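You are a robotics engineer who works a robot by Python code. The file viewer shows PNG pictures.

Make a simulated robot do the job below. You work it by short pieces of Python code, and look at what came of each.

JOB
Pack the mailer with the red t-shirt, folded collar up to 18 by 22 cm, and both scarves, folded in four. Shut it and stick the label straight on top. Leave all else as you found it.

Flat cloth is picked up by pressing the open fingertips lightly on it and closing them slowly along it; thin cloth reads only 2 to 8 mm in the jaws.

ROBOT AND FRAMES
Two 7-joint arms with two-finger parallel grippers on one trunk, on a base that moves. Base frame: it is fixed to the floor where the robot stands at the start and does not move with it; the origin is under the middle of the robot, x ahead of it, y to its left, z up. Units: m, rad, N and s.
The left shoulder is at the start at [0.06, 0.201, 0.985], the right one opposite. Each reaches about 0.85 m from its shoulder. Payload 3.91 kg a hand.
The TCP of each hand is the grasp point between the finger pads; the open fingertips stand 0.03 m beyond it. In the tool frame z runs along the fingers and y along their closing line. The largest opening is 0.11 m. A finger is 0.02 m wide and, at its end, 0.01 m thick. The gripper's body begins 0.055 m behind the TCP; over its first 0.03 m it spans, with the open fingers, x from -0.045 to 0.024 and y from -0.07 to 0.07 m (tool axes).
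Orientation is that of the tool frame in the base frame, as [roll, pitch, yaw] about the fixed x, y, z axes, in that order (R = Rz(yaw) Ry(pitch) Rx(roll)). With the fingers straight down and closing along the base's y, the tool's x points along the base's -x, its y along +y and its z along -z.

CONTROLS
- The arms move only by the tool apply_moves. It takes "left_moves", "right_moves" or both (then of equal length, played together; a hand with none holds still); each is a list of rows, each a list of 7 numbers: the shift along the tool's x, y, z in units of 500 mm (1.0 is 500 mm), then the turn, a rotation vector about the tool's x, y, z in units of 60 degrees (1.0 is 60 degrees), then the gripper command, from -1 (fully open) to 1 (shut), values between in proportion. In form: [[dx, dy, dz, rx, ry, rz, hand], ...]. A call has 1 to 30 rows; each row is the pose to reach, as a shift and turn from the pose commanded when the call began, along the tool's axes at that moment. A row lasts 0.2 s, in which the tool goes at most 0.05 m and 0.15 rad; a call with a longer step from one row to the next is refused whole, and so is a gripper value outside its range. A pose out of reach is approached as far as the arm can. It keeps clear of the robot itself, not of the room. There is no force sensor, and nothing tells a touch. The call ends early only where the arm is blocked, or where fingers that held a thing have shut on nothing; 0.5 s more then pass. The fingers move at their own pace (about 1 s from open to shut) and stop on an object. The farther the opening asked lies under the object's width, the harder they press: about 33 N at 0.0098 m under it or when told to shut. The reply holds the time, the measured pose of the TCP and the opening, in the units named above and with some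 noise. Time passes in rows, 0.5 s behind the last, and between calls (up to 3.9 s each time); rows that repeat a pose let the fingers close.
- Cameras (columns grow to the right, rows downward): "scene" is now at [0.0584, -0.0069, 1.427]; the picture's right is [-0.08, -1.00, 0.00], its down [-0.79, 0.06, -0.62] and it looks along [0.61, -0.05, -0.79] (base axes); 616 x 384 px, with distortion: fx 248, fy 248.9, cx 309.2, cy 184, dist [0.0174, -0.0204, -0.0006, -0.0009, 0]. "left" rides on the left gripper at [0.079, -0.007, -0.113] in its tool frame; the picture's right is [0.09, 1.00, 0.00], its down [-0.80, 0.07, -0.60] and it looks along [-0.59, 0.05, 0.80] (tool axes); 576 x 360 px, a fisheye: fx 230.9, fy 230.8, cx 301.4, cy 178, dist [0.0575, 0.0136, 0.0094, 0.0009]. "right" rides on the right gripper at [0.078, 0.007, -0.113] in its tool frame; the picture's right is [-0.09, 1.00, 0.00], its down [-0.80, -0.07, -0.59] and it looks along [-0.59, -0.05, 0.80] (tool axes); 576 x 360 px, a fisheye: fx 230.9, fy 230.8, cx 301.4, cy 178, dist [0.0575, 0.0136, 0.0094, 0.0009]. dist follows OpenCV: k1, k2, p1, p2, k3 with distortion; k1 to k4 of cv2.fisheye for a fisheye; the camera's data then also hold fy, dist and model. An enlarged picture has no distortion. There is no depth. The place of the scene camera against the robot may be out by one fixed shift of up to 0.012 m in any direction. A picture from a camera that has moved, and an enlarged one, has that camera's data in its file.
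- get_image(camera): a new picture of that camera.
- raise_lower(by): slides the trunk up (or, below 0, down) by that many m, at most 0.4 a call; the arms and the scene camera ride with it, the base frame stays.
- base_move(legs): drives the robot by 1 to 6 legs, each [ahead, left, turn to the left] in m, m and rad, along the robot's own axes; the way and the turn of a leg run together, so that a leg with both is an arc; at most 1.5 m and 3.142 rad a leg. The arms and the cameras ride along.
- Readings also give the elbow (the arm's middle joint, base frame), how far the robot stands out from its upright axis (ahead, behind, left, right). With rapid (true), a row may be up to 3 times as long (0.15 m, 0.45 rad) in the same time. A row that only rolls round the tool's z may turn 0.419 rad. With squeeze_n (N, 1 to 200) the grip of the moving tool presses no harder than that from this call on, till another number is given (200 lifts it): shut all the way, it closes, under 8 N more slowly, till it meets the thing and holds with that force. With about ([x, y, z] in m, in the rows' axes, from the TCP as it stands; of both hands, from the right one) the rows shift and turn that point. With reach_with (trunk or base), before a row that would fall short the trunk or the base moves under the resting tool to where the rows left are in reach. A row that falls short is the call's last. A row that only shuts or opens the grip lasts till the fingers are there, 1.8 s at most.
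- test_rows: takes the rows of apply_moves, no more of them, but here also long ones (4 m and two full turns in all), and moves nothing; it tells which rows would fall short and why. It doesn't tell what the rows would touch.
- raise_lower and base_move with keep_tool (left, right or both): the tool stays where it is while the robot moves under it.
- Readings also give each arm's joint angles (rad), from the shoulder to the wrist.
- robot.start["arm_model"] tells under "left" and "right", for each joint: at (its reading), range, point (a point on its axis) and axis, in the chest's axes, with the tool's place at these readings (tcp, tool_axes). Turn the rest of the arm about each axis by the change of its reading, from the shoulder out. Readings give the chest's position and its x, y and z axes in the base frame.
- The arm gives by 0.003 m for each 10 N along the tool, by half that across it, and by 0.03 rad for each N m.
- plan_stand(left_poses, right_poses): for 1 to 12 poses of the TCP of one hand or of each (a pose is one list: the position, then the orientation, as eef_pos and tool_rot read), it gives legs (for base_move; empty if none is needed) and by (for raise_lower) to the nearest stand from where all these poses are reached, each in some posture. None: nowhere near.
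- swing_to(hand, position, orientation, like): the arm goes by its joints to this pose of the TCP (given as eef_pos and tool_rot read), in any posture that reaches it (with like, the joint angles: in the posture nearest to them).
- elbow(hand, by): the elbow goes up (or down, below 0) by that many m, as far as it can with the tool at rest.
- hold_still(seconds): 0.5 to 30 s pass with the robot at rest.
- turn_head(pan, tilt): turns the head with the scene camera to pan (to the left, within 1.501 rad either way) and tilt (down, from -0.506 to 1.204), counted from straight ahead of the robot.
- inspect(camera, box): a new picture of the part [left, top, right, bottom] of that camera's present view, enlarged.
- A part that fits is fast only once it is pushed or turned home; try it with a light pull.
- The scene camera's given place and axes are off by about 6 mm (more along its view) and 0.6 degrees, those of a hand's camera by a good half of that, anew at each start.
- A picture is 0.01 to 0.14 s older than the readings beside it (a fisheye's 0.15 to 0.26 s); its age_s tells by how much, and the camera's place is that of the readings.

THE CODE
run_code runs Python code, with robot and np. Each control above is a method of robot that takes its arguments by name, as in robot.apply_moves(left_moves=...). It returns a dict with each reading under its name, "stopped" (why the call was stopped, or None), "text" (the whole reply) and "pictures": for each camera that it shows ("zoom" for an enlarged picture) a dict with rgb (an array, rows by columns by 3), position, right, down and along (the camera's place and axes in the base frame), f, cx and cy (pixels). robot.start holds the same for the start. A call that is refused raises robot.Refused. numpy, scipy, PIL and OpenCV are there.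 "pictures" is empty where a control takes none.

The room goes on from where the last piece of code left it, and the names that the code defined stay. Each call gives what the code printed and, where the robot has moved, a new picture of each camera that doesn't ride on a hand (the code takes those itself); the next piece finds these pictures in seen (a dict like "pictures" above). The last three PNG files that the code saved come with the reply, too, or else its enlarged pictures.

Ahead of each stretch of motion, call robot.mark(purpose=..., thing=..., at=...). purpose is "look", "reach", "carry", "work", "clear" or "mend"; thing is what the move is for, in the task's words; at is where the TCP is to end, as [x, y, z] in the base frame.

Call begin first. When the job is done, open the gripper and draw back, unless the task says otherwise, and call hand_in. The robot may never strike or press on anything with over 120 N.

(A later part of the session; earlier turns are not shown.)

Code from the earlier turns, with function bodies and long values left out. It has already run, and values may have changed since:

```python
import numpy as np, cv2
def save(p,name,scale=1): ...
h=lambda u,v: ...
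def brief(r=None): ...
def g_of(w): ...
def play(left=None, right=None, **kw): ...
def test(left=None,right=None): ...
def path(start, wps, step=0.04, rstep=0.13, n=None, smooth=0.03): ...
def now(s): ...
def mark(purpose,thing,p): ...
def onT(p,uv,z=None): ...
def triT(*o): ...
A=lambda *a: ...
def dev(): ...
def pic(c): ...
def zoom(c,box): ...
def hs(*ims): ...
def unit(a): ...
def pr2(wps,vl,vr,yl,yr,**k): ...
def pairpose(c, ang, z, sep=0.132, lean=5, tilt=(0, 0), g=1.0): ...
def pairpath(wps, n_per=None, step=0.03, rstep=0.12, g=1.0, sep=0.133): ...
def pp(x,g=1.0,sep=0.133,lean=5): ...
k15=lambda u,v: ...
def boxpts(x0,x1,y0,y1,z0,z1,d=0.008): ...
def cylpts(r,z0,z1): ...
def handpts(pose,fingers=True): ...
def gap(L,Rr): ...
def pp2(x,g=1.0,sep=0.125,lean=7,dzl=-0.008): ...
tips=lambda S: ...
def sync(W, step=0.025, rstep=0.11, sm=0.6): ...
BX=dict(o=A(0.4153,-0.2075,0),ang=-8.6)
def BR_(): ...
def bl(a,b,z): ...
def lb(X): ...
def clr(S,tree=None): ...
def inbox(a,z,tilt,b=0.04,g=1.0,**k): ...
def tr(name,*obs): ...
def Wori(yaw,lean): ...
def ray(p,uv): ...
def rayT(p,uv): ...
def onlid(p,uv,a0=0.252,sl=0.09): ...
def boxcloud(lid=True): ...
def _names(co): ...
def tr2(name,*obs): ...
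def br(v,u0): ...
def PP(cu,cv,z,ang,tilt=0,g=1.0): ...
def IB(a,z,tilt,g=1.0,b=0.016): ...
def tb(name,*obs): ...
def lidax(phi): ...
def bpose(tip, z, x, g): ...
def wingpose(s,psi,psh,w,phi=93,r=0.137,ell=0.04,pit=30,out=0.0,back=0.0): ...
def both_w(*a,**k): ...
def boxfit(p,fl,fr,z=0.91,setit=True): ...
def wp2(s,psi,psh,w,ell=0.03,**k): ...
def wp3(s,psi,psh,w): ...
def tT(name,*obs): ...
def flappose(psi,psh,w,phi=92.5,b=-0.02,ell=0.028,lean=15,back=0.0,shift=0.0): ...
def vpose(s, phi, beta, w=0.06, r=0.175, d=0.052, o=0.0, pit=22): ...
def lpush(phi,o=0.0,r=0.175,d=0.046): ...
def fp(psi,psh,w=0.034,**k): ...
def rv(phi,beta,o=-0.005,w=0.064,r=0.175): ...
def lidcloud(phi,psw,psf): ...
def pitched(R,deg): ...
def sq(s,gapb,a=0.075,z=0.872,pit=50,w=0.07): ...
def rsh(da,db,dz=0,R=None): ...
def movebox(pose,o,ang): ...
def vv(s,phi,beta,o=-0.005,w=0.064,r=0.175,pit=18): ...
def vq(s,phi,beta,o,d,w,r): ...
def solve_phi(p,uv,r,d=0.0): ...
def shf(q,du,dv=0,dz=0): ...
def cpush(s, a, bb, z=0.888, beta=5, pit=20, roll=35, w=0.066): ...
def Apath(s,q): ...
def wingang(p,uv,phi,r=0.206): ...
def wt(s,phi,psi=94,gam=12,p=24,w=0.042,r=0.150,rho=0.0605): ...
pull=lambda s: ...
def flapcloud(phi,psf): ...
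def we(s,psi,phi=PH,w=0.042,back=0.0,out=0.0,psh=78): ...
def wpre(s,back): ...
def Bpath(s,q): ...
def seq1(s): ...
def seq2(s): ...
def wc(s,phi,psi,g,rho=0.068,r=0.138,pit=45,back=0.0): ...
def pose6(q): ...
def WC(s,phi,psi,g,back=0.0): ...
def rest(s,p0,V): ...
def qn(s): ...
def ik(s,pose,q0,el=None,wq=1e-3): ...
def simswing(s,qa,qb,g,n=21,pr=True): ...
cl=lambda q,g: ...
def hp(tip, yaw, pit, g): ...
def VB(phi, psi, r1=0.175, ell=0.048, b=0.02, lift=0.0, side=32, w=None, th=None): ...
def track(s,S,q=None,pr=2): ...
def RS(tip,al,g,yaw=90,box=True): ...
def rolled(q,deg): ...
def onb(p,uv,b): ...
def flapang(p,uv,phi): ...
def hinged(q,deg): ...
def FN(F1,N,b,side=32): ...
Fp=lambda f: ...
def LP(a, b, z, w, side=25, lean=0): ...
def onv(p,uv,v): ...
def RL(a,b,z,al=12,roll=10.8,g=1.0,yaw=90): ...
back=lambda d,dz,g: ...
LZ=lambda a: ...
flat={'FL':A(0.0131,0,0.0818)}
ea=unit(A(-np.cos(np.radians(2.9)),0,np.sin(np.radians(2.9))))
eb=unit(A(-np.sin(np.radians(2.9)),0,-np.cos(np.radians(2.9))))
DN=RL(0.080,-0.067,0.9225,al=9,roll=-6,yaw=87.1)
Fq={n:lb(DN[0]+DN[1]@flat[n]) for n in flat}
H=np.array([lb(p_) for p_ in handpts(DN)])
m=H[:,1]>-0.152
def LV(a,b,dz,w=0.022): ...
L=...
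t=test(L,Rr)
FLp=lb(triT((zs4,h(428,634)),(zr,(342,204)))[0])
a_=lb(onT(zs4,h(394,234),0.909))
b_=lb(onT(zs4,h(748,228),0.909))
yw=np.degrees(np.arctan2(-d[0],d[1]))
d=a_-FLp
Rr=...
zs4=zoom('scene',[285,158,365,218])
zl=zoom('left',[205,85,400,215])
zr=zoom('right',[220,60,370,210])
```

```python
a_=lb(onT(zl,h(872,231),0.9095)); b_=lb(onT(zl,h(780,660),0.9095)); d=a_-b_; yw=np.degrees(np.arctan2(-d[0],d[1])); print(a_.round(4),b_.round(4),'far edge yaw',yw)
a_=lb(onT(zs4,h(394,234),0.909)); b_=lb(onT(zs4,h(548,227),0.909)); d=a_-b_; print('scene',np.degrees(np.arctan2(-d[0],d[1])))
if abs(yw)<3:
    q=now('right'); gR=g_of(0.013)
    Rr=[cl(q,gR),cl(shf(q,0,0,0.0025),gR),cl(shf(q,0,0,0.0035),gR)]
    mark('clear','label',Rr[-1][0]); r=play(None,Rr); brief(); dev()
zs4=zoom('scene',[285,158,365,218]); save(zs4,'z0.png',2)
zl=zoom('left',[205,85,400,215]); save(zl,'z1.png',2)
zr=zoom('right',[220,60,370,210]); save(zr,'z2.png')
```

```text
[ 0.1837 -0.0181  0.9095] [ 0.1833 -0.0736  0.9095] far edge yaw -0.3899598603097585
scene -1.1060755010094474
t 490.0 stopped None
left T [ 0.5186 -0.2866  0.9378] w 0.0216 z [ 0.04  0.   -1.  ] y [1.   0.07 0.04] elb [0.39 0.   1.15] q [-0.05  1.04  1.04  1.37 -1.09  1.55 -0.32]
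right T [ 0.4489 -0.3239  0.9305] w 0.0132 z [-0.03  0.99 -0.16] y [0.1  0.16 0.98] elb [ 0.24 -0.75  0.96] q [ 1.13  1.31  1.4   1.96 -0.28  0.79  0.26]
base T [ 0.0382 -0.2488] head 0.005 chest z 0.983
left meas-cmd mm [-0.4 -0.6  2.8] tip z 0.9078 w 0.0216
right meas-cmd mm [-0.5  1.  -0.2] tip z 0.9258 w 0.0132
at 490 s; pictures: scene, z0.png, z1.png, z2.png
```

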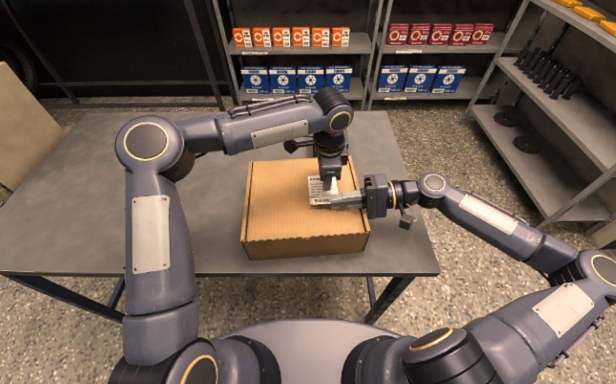

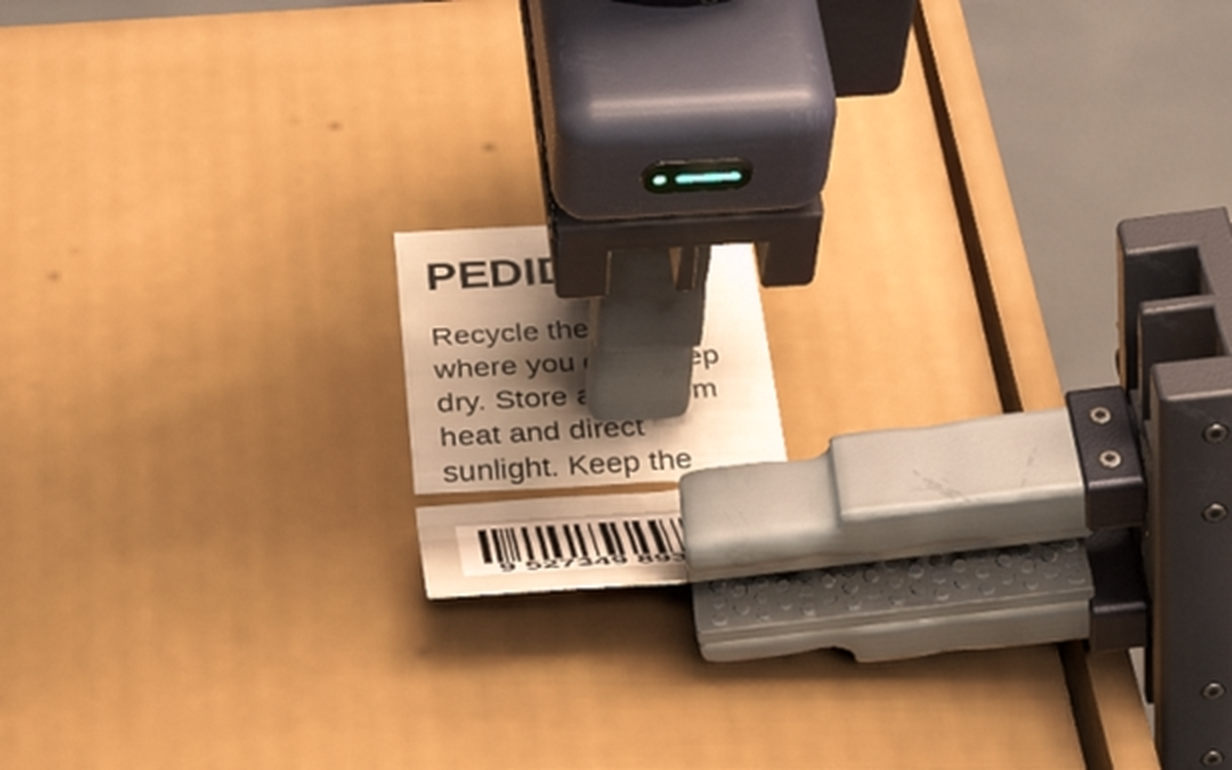

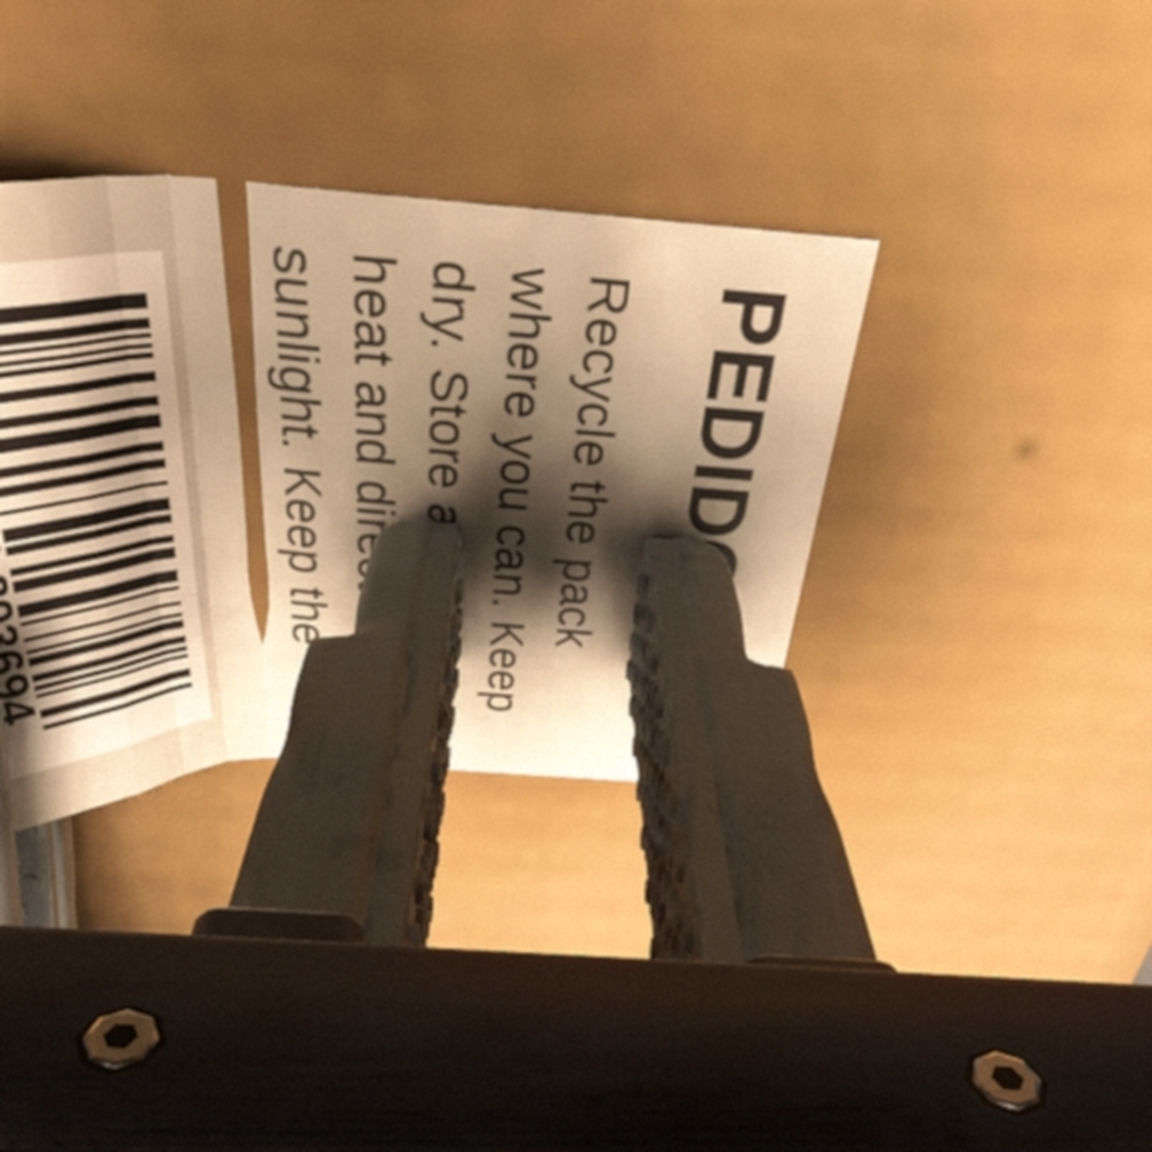

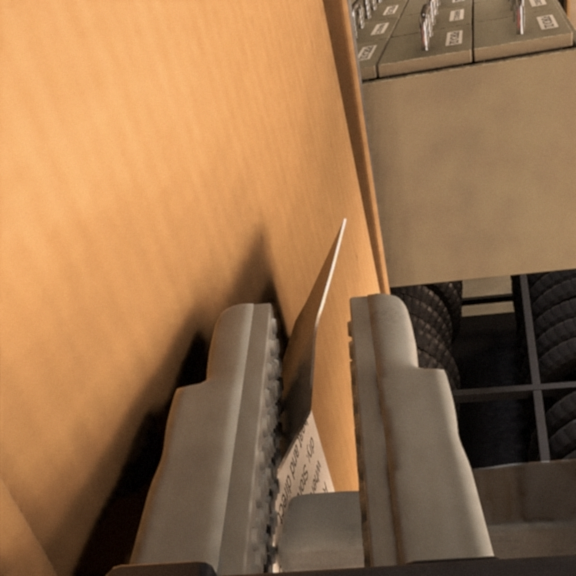

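```python
q=now('right'); Rb=BR_()
mv=lambda da,db,dz:(q[0]+Rb@A(da,db,dz),q[1],q[2])
Rr=[mv(-0.004,-0.001,0.001),mv(-0.012,-0.003,0.001),mv(-0.022,-0.008,0.001),mv(-0.032,-0.018,0.002),mv(-0.04,-0.04,0.006),mv(-0.04,-0.072,0.016),mv(-0.035,-0.105,0.032),mv(-0.03,-0.125,0.05)]
print(clr(Rr,boxcloud(False)))
t=test(None,Rr)
if 'every row' in t['text']:
    mark('clear','label',Rr[-1][0]); r=play(None,Rr); brief(); dev()
zs4=zoom('scene',[285,158,365,218]); save(zs4,'z0.png',2)
zl=zoom('left',[185,75,400,215]); save(zl,'z1.png',2)
zr=zoom('right',[200,80,370,250]); save(zr,'z2.png')
```

```text
[0.005 0.005 0.004 0.003 0.004 0.015 0.04  0.067]
every row is in reach
t 492.1 stopped None
left T [ 0.5186 -0.2866  0.9378] w 0.0216 z [ 0.04  0.   -1.  ] y [1.   0.07 0.04] elb [0.39 0.   1.15] q [-0.05  1.04  1.04  1.37 -1.09  1.55 -0.32]
right T [ 0.4282 -0.4511  0.9805] w 0.0132 z [-0.02  0.99 -0.16] y [0.1  0.16 0.98] elb [ 0.15 -0.78  0.99] q [ 1.42  1.21  1.61  1.85 -0.17  1.19  0.26]
base T [ 0.0382 -0.2488] head 0.005 chest z 0.9817
left meas-cmd mm [-0.4 -0.6  2.8] tip z 0.9078 w 0.0216
right meas-cmd mm [-0.7  0.7 -0.2] tip z 0.9758 w 0.0132
at 492 s; pictures: scene, z0.png, z1.png, z2.png
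```

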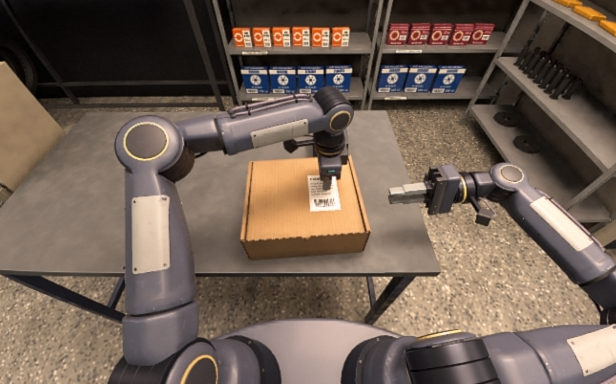

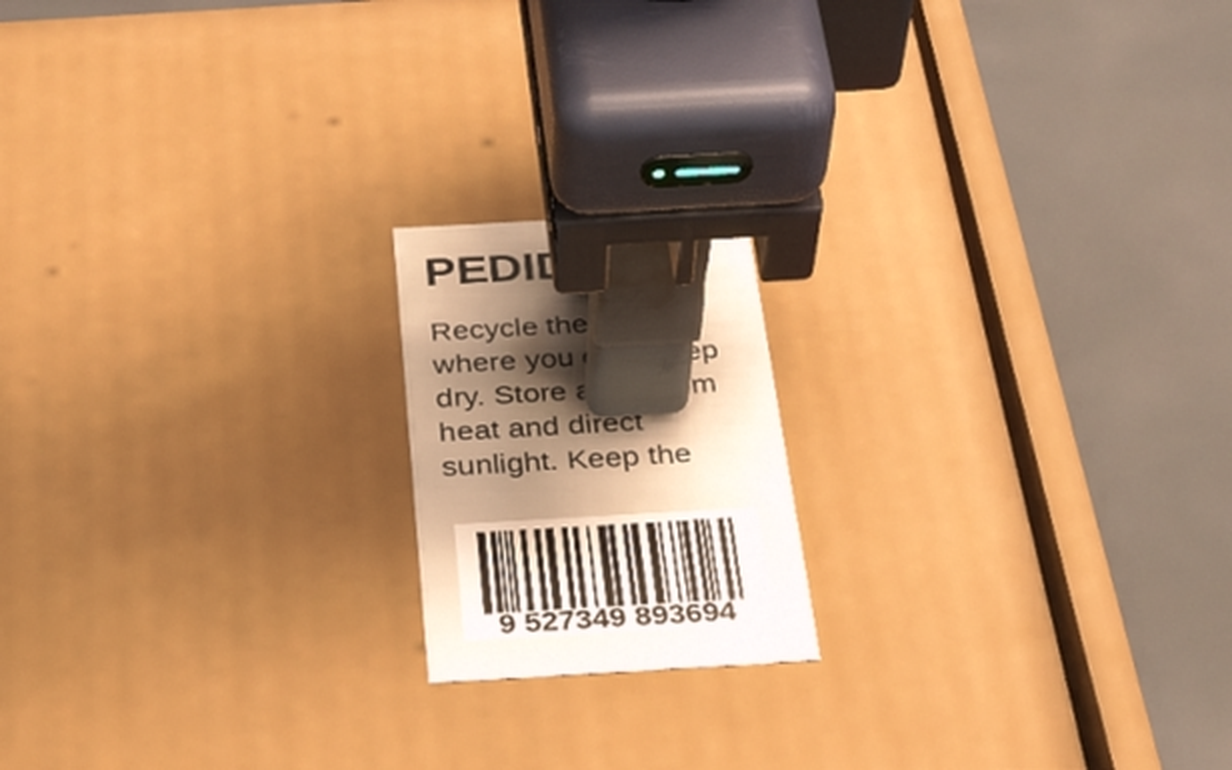

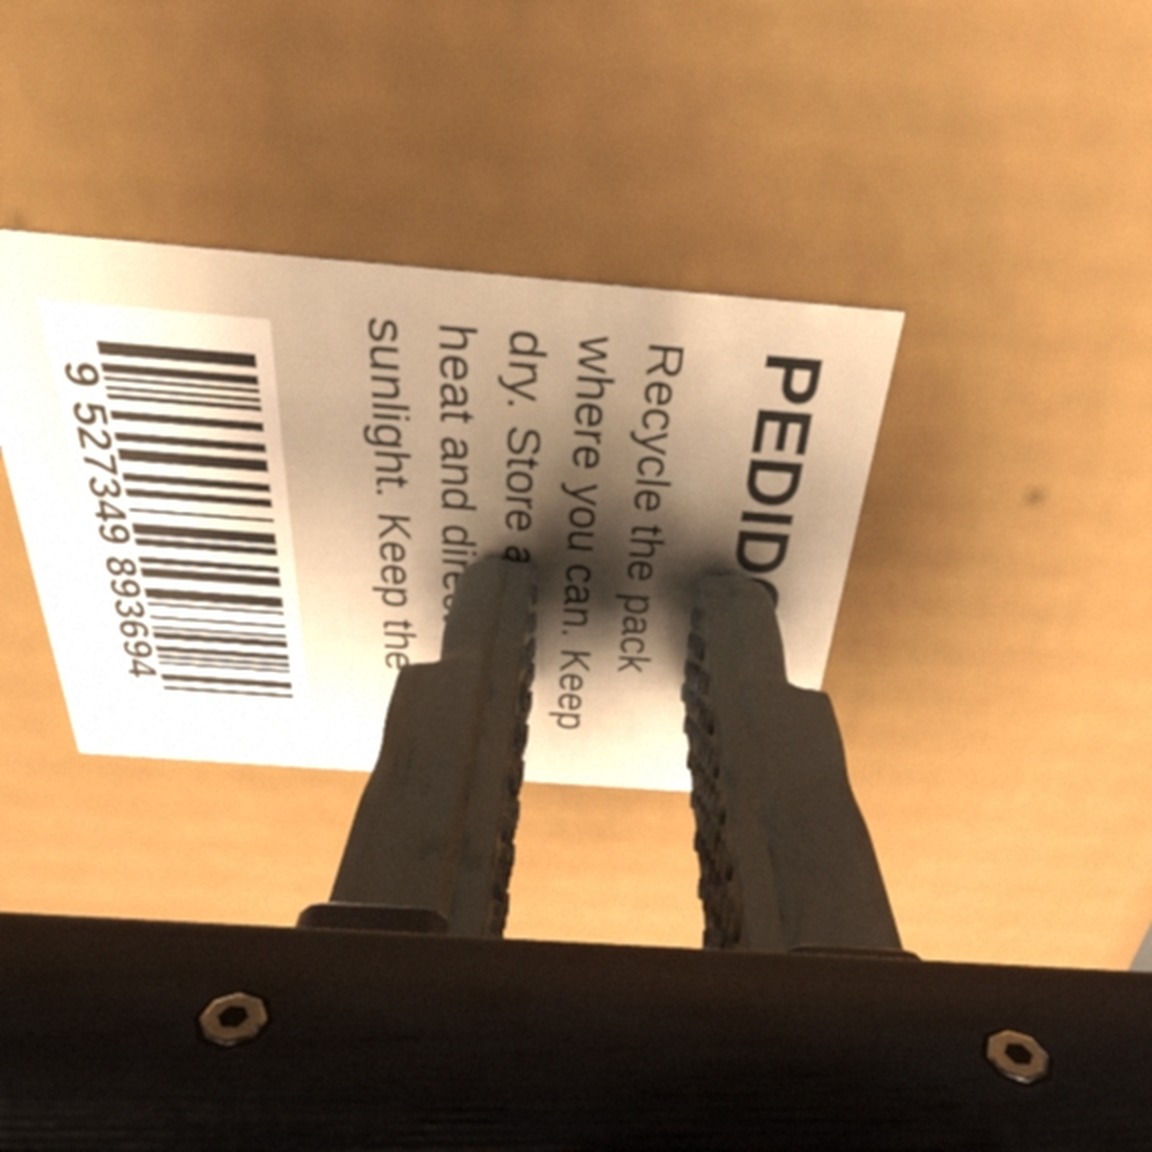

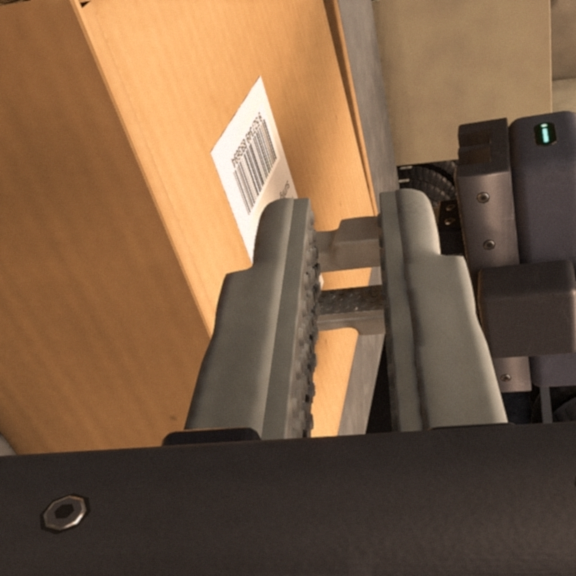

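```python
ref0=zoom('scene',[235,150,380,245])
L=[LV(0.152,b,-0.0025) for b in(-0.058,-0.066,-0.074,-0.079)]
mark('work','label',L[-1][0]); r=play(L,None); brief(); dev()
zs4=zoom('scene',[285,158,365,218]); save(zs4,'z0.png',2)
zl=zoom('left',[185,75,400,215]); save(zl,'z1.png',2)
z4=zoom('scene',[235,150,380,245]); save(z4,'z2.png',2)
```

```text
t 493.2 stopped None
left T [ 0.5206 -0.3108  0.9378] w 0.0216 z [ 0.04  0.01 -1.  ] y [1.   0.07 0.04] elb [ 0.39 -0.02  1.14] q [-0.12  1.08  1.02  1.3  -1.09  1.56 -0.31]
right T [ 0.428  -0.4511  0.9806] w 0.0132 z [-0.02  0.99 -0.16] y [0.1  0.16 0.98] elb [ 0.15 -0.78  0.99] q [ 1.42  1.21  1.61  1.85 -0.17  1.19  0.26]
base T [ 0.0382 -0.2487] head 0.005 chest z 0.9819
left meas-cmd mm [-0.4  1.1  2.8] tip z 0.9078 w 0.0216
right meas-cmd mm [-0.9  0.7 -0.1] tip z 0.9759 w 0.0132
at 493 s; pictures: scene, z0.png, z1.png, z2.png
```

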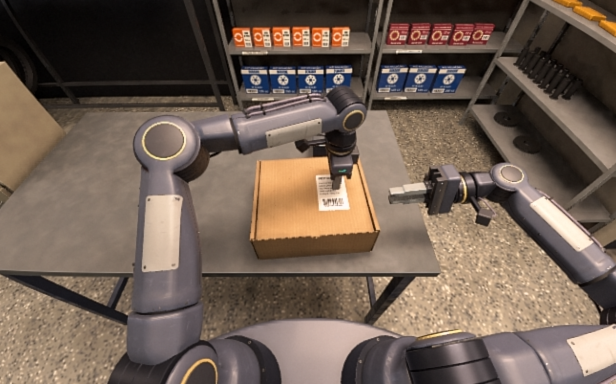

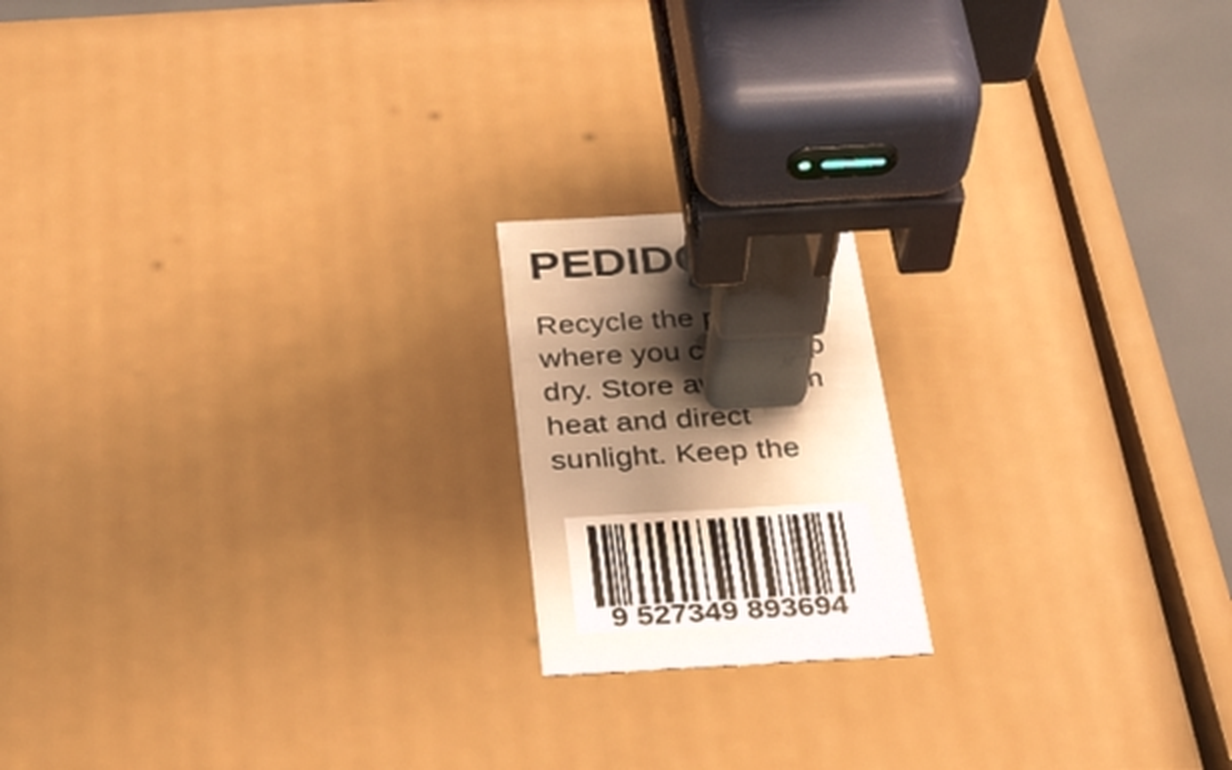

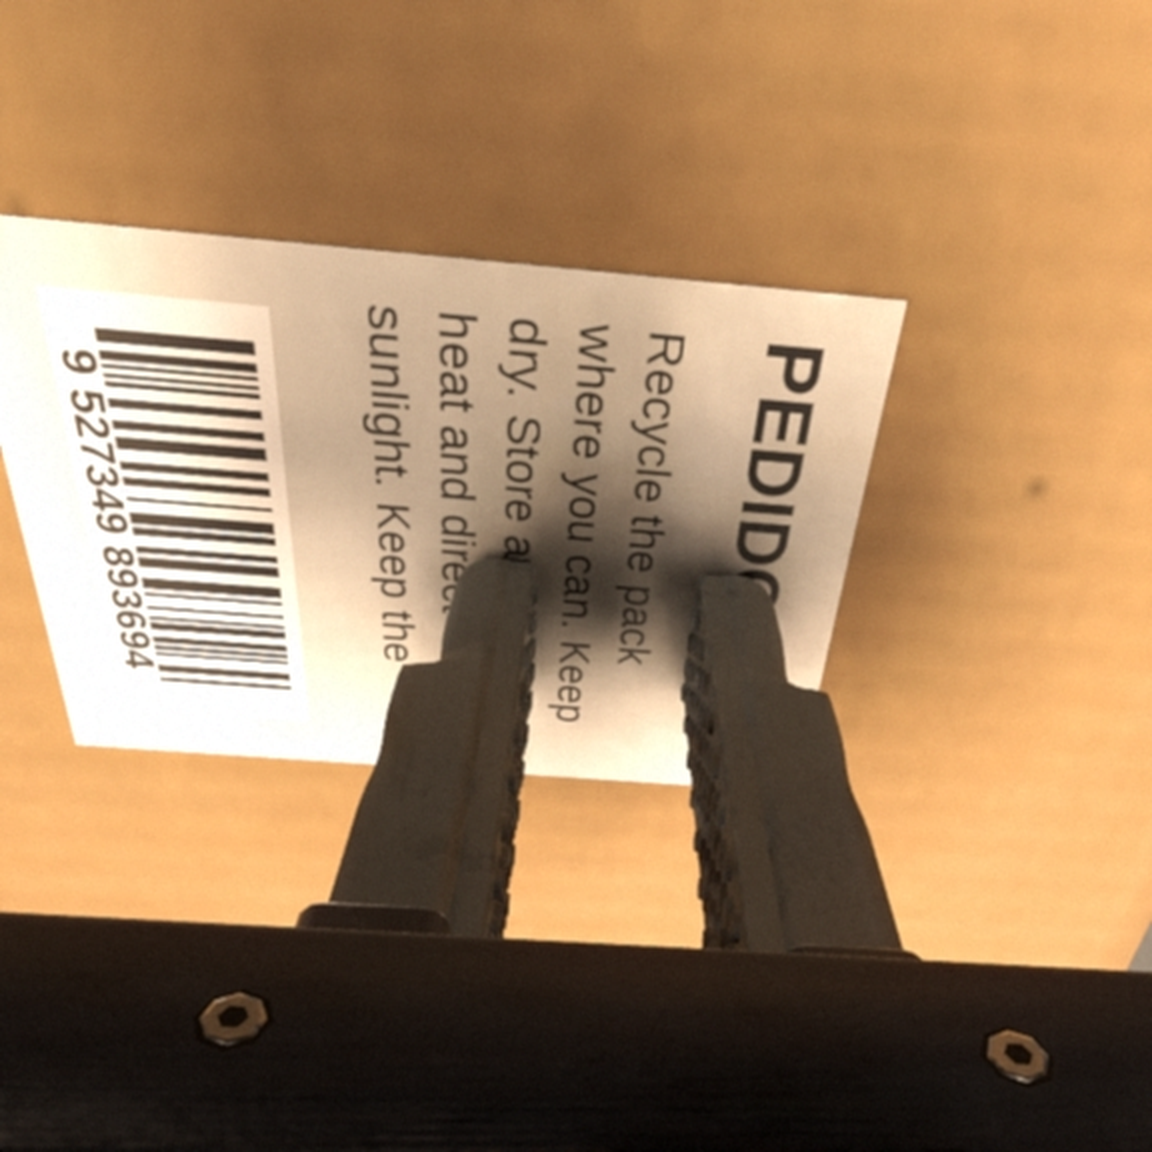

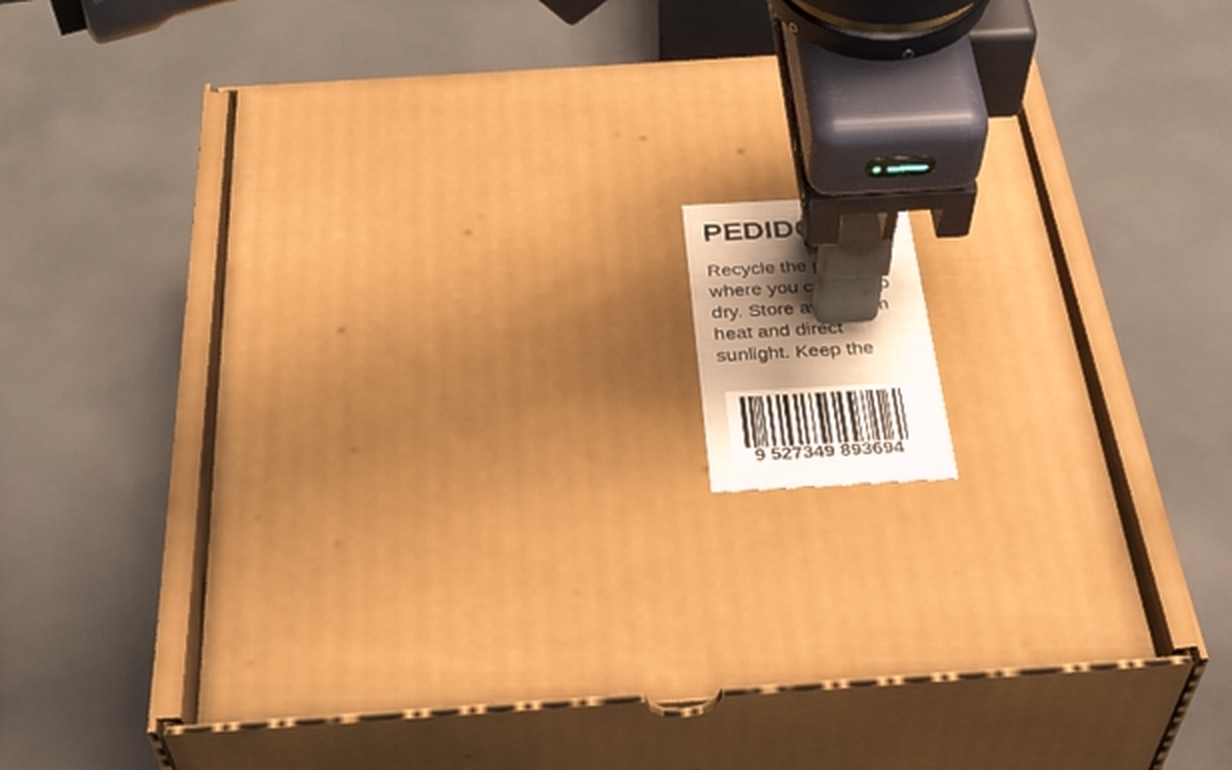

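```python
a_=onT(z4,h(149,734),0.91); b_=onT(z4,h(1208,658),0.91); d_=a_-b_
ang=np.degrees(np.arctan2(-d_[0],d_[1])); o=(a_+b_)/2; o[2]=0; print(o.round(4),ang,np.linalg.norm(d_))
BX['o']=o+A(0.002,0,0); BX['ang']=ang
cs=[lb(onT(zs4,h(*uv),z_)) for uv,z_ in(((542,676),0.9048),((934,654),0.9048),((497,223),0.9093))]
print([c.round(4) for c in cs], lb(tips([now('left')])[0]).round(4))
bc=(cs[0][1]+cs[1][1])/2; a0=(cs[0][0]+cs[1][0])/2; print(bc,a0)
t0=lb(tips([now('left')])[0]); pts=[(t0[0],t0[1]),(a0+0.083,bc-0.025),(a0+0.031,bc-0.025),(a0+0.031,bc),(a0+0.031,bc+0.025),(a0+0.083,bc+0.025)]
L=[]
for (pa,pb),(a,b) in zip(pts[:-1],pts[1:]):
    L+=[LV(pa,pb,0.005),LV((pa+a)/2,(pb+b)/2,0.010),LV(a,b,0.006),LV(a,b,-0.001),LV(a,b,-0.004),LV(a,b,-0.004)]
print(len(L),gap(L,[now('right')]*len(L)).min())
t=test(L,None)
if 'every row' in t['text'] and abs(bc+0.054)<0.005 and abs(a0-0.069)<0.006:
    mark('work','label',L[-1][0]); r=play(L,None); brief(); dev()
zs4=zoom('scene',[290,158,370,218]); save(zs4,'z0.png',2)
zl=zoom('left',[185,75,400,215]); save(zl,'z1.png',2)
```

```text
[ 0.3638 -0.2568  0.    ] 4.37928045368134 0.3004049856720659
[array([ 0.0692, -0.0148,  0.9048]), array([ 0.0682, -0.0914,  0.9048]), array([ 0.1829, -0.0166,  0.9093])] [ 0.1517 -0.0668  0.905 ]
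-0.05309086425017716 0.06871568447870957
30 0.022
every row is in reach
t 499.3 stopped None
left T [ 0.5186 -0.2834  0.9378] w 0.0216 z [ 0.04  0.   -1.  ] y [1.   0.07 0.04] elb [0.39 0.01 1.15] q [-0.04  1.04  1.04  1.38 -1.09  1.54 -0.32]
right T [ 0.4278 -0.4512  0.9806] w 0.0132 z [-0.02  0.99 -0.16] y [0.1  0.16 0.98] elb [ 0.15 -0.78  0.99] q [ 1.42  1.21  1.61  1.85 -0.17  1.19  0.26]
base T [ 0.0382 -0.2488] head 0.005 chest z 0.9832
left meas-cmd mm [-0.2 -0.1  4.3] tip z 0.9078 w 0.0216
right meas-cmd mm [-1.1  0.6 -0.1] tip z 0.9759 w 0.0132
at 499 s; pictures: scene, z0.png, z1.png
```

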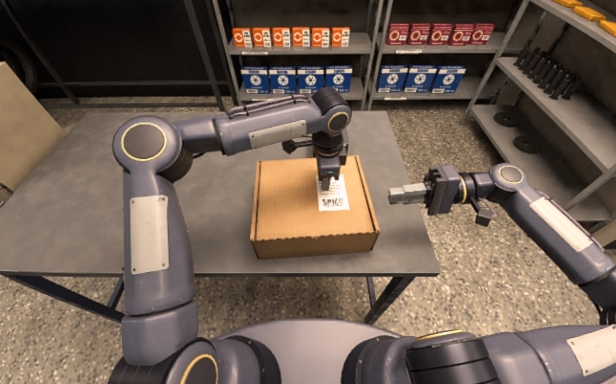

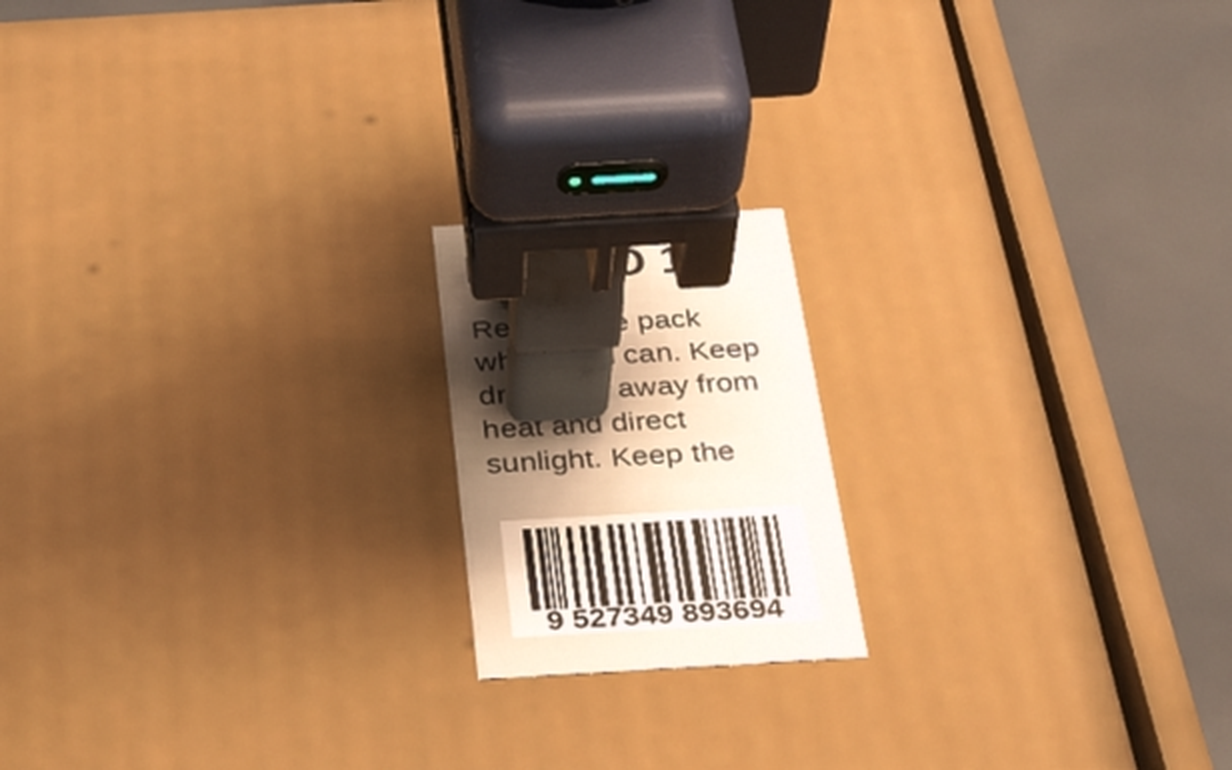

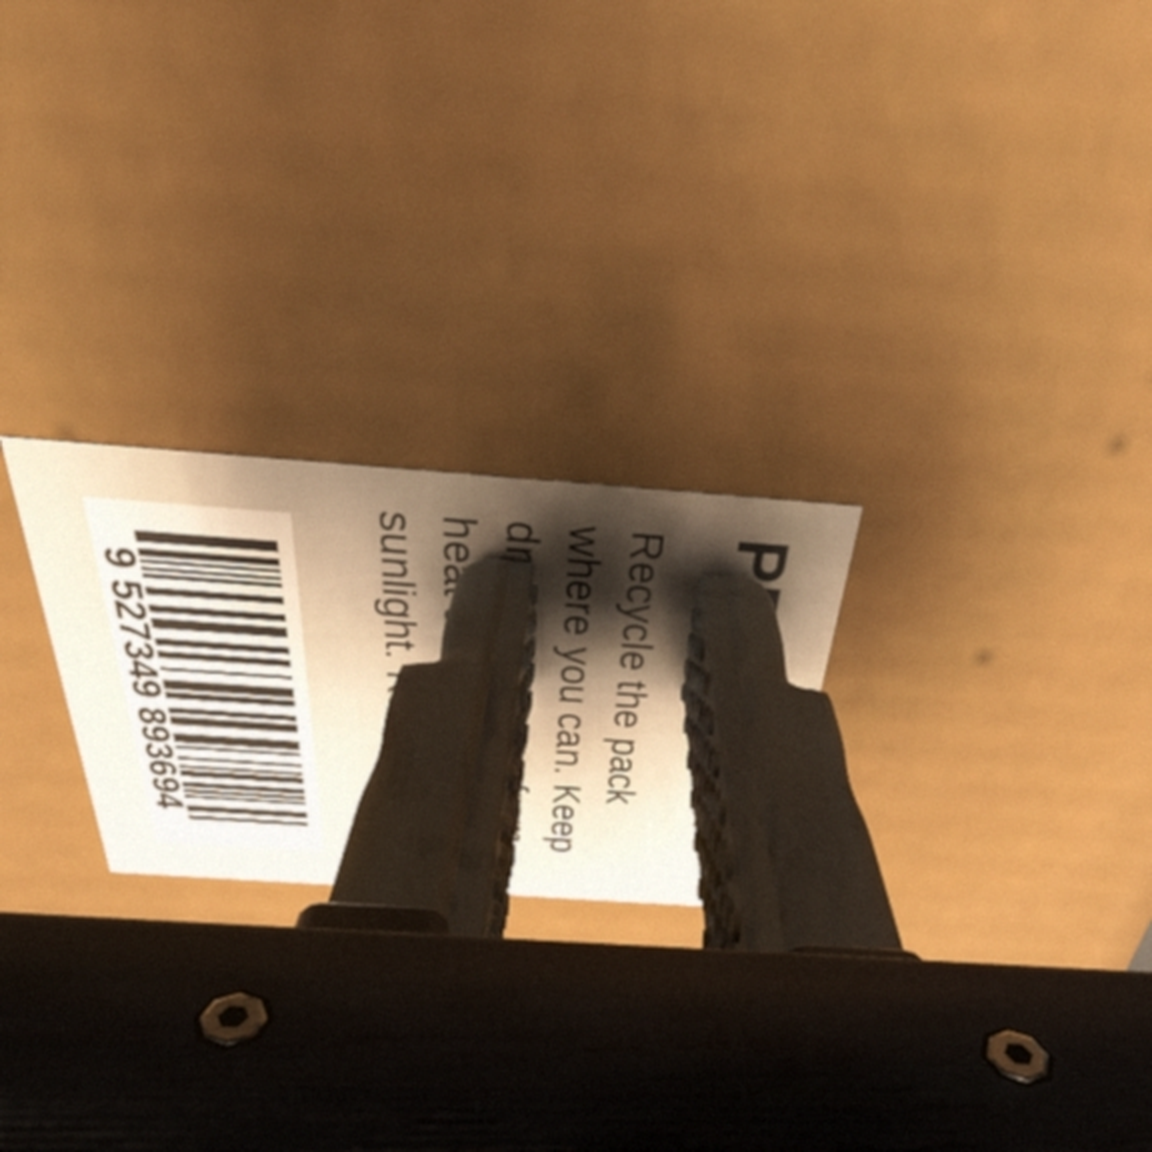

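```python
a,b=pts[-1]
L=[LV(a,b,-0.0012),LV(a,b,-0.0005),LV(a,b+0.004,-0.0005),LV(a,b+0.010,-0.0005)]
mark('work','label',L[-1][0]); r=play(L,None); brief(); dev()
zs6=zoom('scene',[290,158,370,218]); save(zs6,'z0.png',2)
zl6=zoom('left',[185,75,400,215]); save(zl6,'z1.png',2)
```

```text
t 500.5 stopped None
left T [ 0.5179 -0.2745  0.9378] w 0.0216 z [ 0.04  0.   -1.  ] y [1.   0.07 0.04] elb [0.39 0.01 1.15] q [-0.01  1.02  1.05  1.4  -1.08  1.54 -0.33]
right T [ 0.4282 -0.4513  0.9806] w 0.0132 z [-0.02  0.99 -0.16] y [0.1  0.16 0.98] elb [ 0.15 -0.78  0.99] q [ 1.42  1.21  1.61  1.85 -0.17  1.19  0.26]
base T [ 0.0383 -0.2488] head 0.005 chest z 0.983
left meas-cmd mm [-0.2 -1.2  0.8] tip z 0.9078 w 0.0216
right meas-cmd mm [-0.7  0.5 -0.1] tip z 0.9759 w 0.0132
at 501 s; pictures: scene, z0.png, z1.png
```

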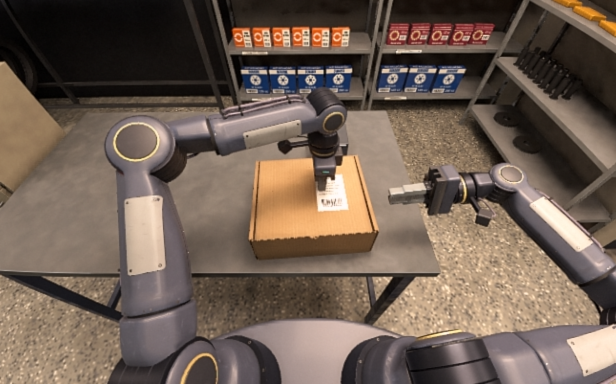

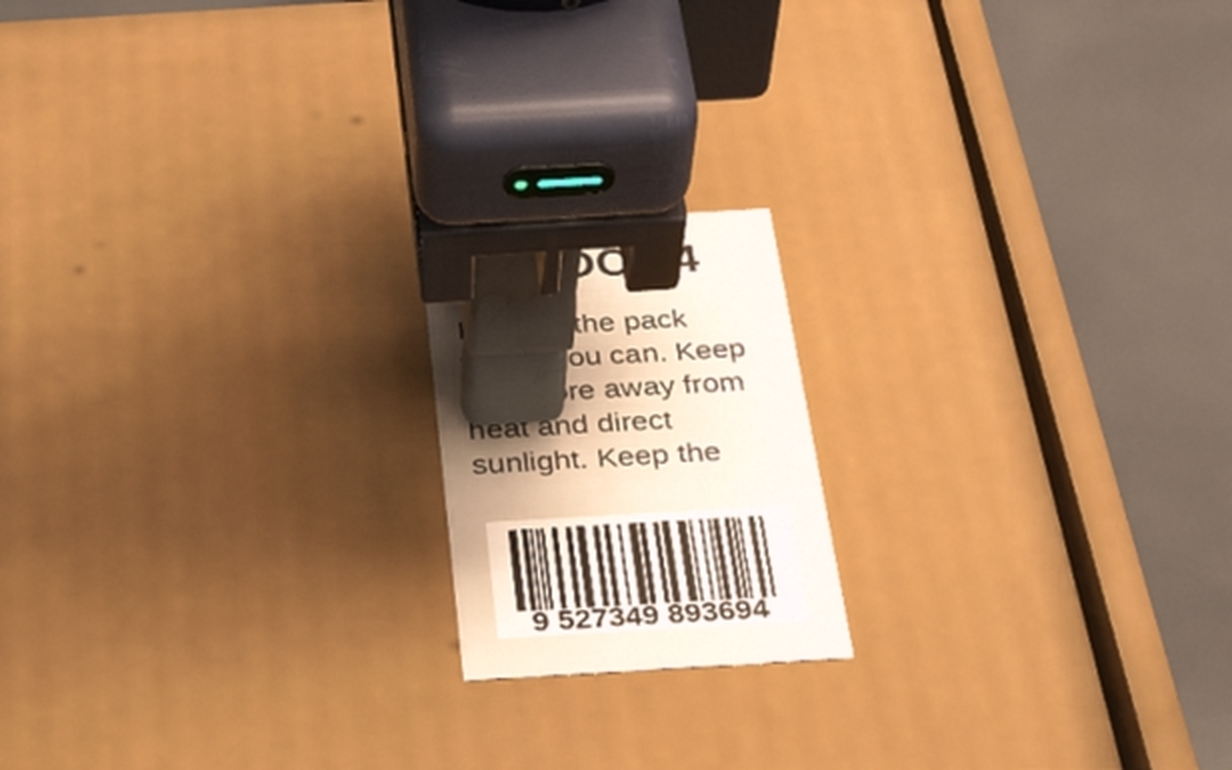

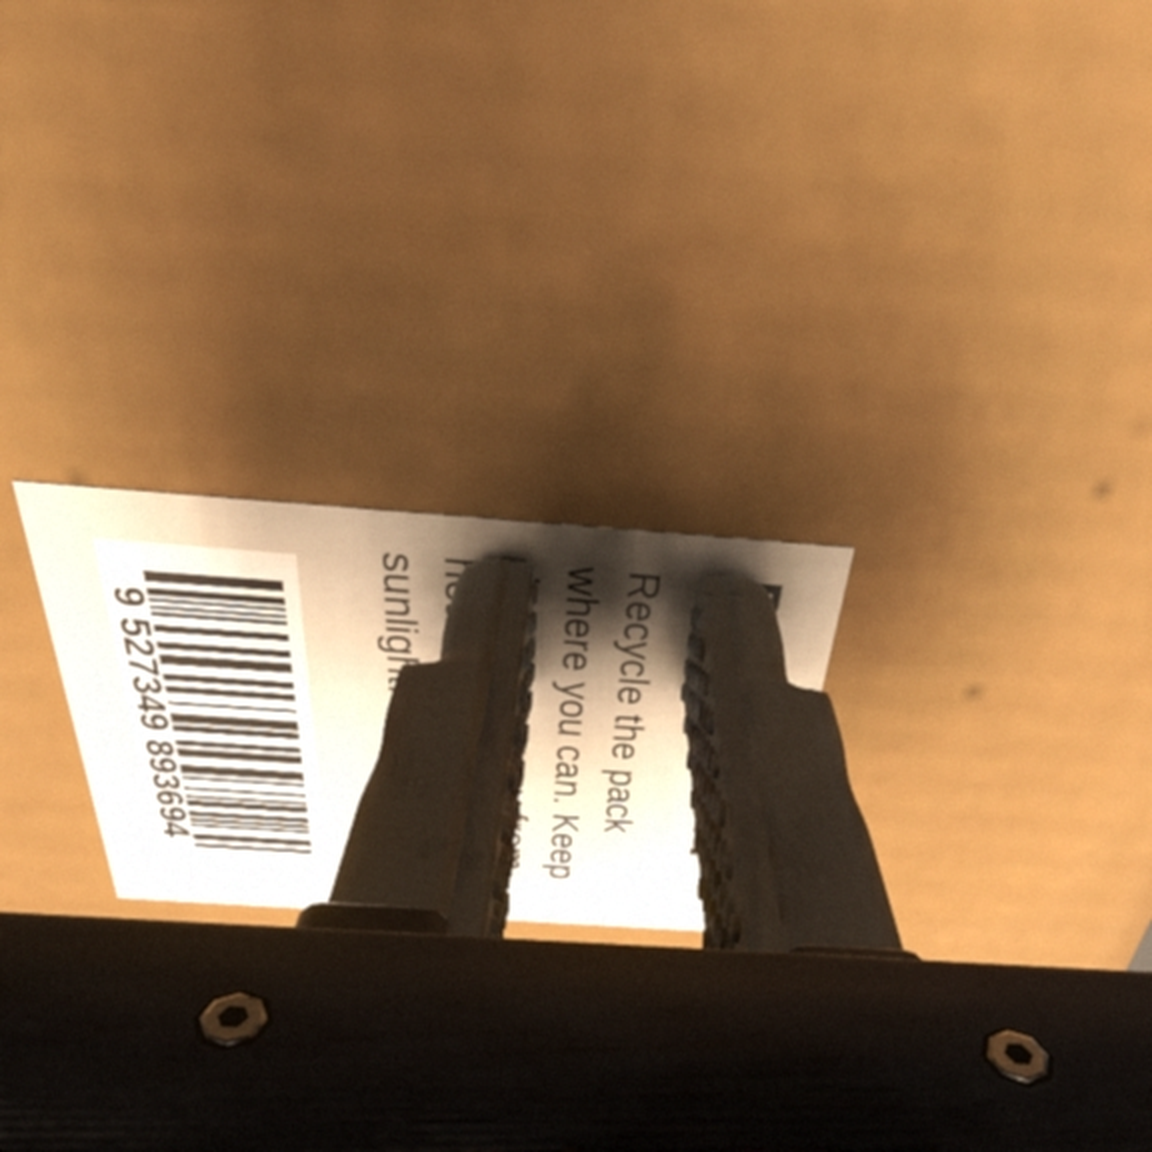

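```python
ql=now('left'); qr=now('right')
E=LP(0.10,0.245,1.03,0.11,25)
wl=[shf(ql,0,0,0.02),cl(shf(ql,-0.005,0.03,0.065),0.2),E]
Er=cl(shf(qr,-0.02,-0.07,0.05),-1)
L=path(ql,wl,step=0.035,smooth=0.02)
L=[shf(ql,0,0,0.008)]+L
Rr=path(qr,[Er],n=len(L))
print(len(L),len(Rr),clr(L,boxcloud(False)),clr(Rr,boxcloud(False)))
t=test(L,Rr)
if 'every row' in t['text']:
    mark('clear','mailer and label',E[0]); r=play(L,Rr); brief(); dev()
z4=zoom('scene',[235,112,395,268]); save(z4,'z0.png',2)
zs7=zoom('scene',[295,160,375,220]); save(zs7,'z1.png',2)
p=pic('scene'); save(p,'s.png',2)
```

```text
11 11 [0.076 0.079 0.088 0.097 0.104 0.092 0.089 0.096 0.11  0.128 0.15 ] [0.058 0.062 0.066 0.071 0.077 0.082 0.088 0.094 0.099 0.105 0.112]
every row is in reach
t 503.2 stopped None
left T [ 0.4465 -0.0006  1.0614] w 0.1098 z [ 0.04 -0.42 -0.91] y [1.   0.07 0.01] elb [0.18 0.23 1.16] q [ 1.19  0.7   1.8   1.62 -0.63  1.6  -0.92]
right T [ 0.4086 -0.5205  1.031 ] w 0.11 z [-0.02  0.99 -0.16] y [0.1  0.16 0.98] elb [ 0.11 -0.78  1.01] q [ 1.54  1.13  1.74  1.72 -0.07  1.43  0.3 ]
base T [ 0.0382 -0.2488] head 0.005 chest z 0.9829
left meas-cmd mm [-0.1  0.7 -0. ] tip z 1.0342 w 0.1098
right meas-cmd mm [-0.4  1.3  0.3] tip z 1.0261 w 0.11
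at 503 s; pictures: scene, z0.png, z1.png, s.png
```

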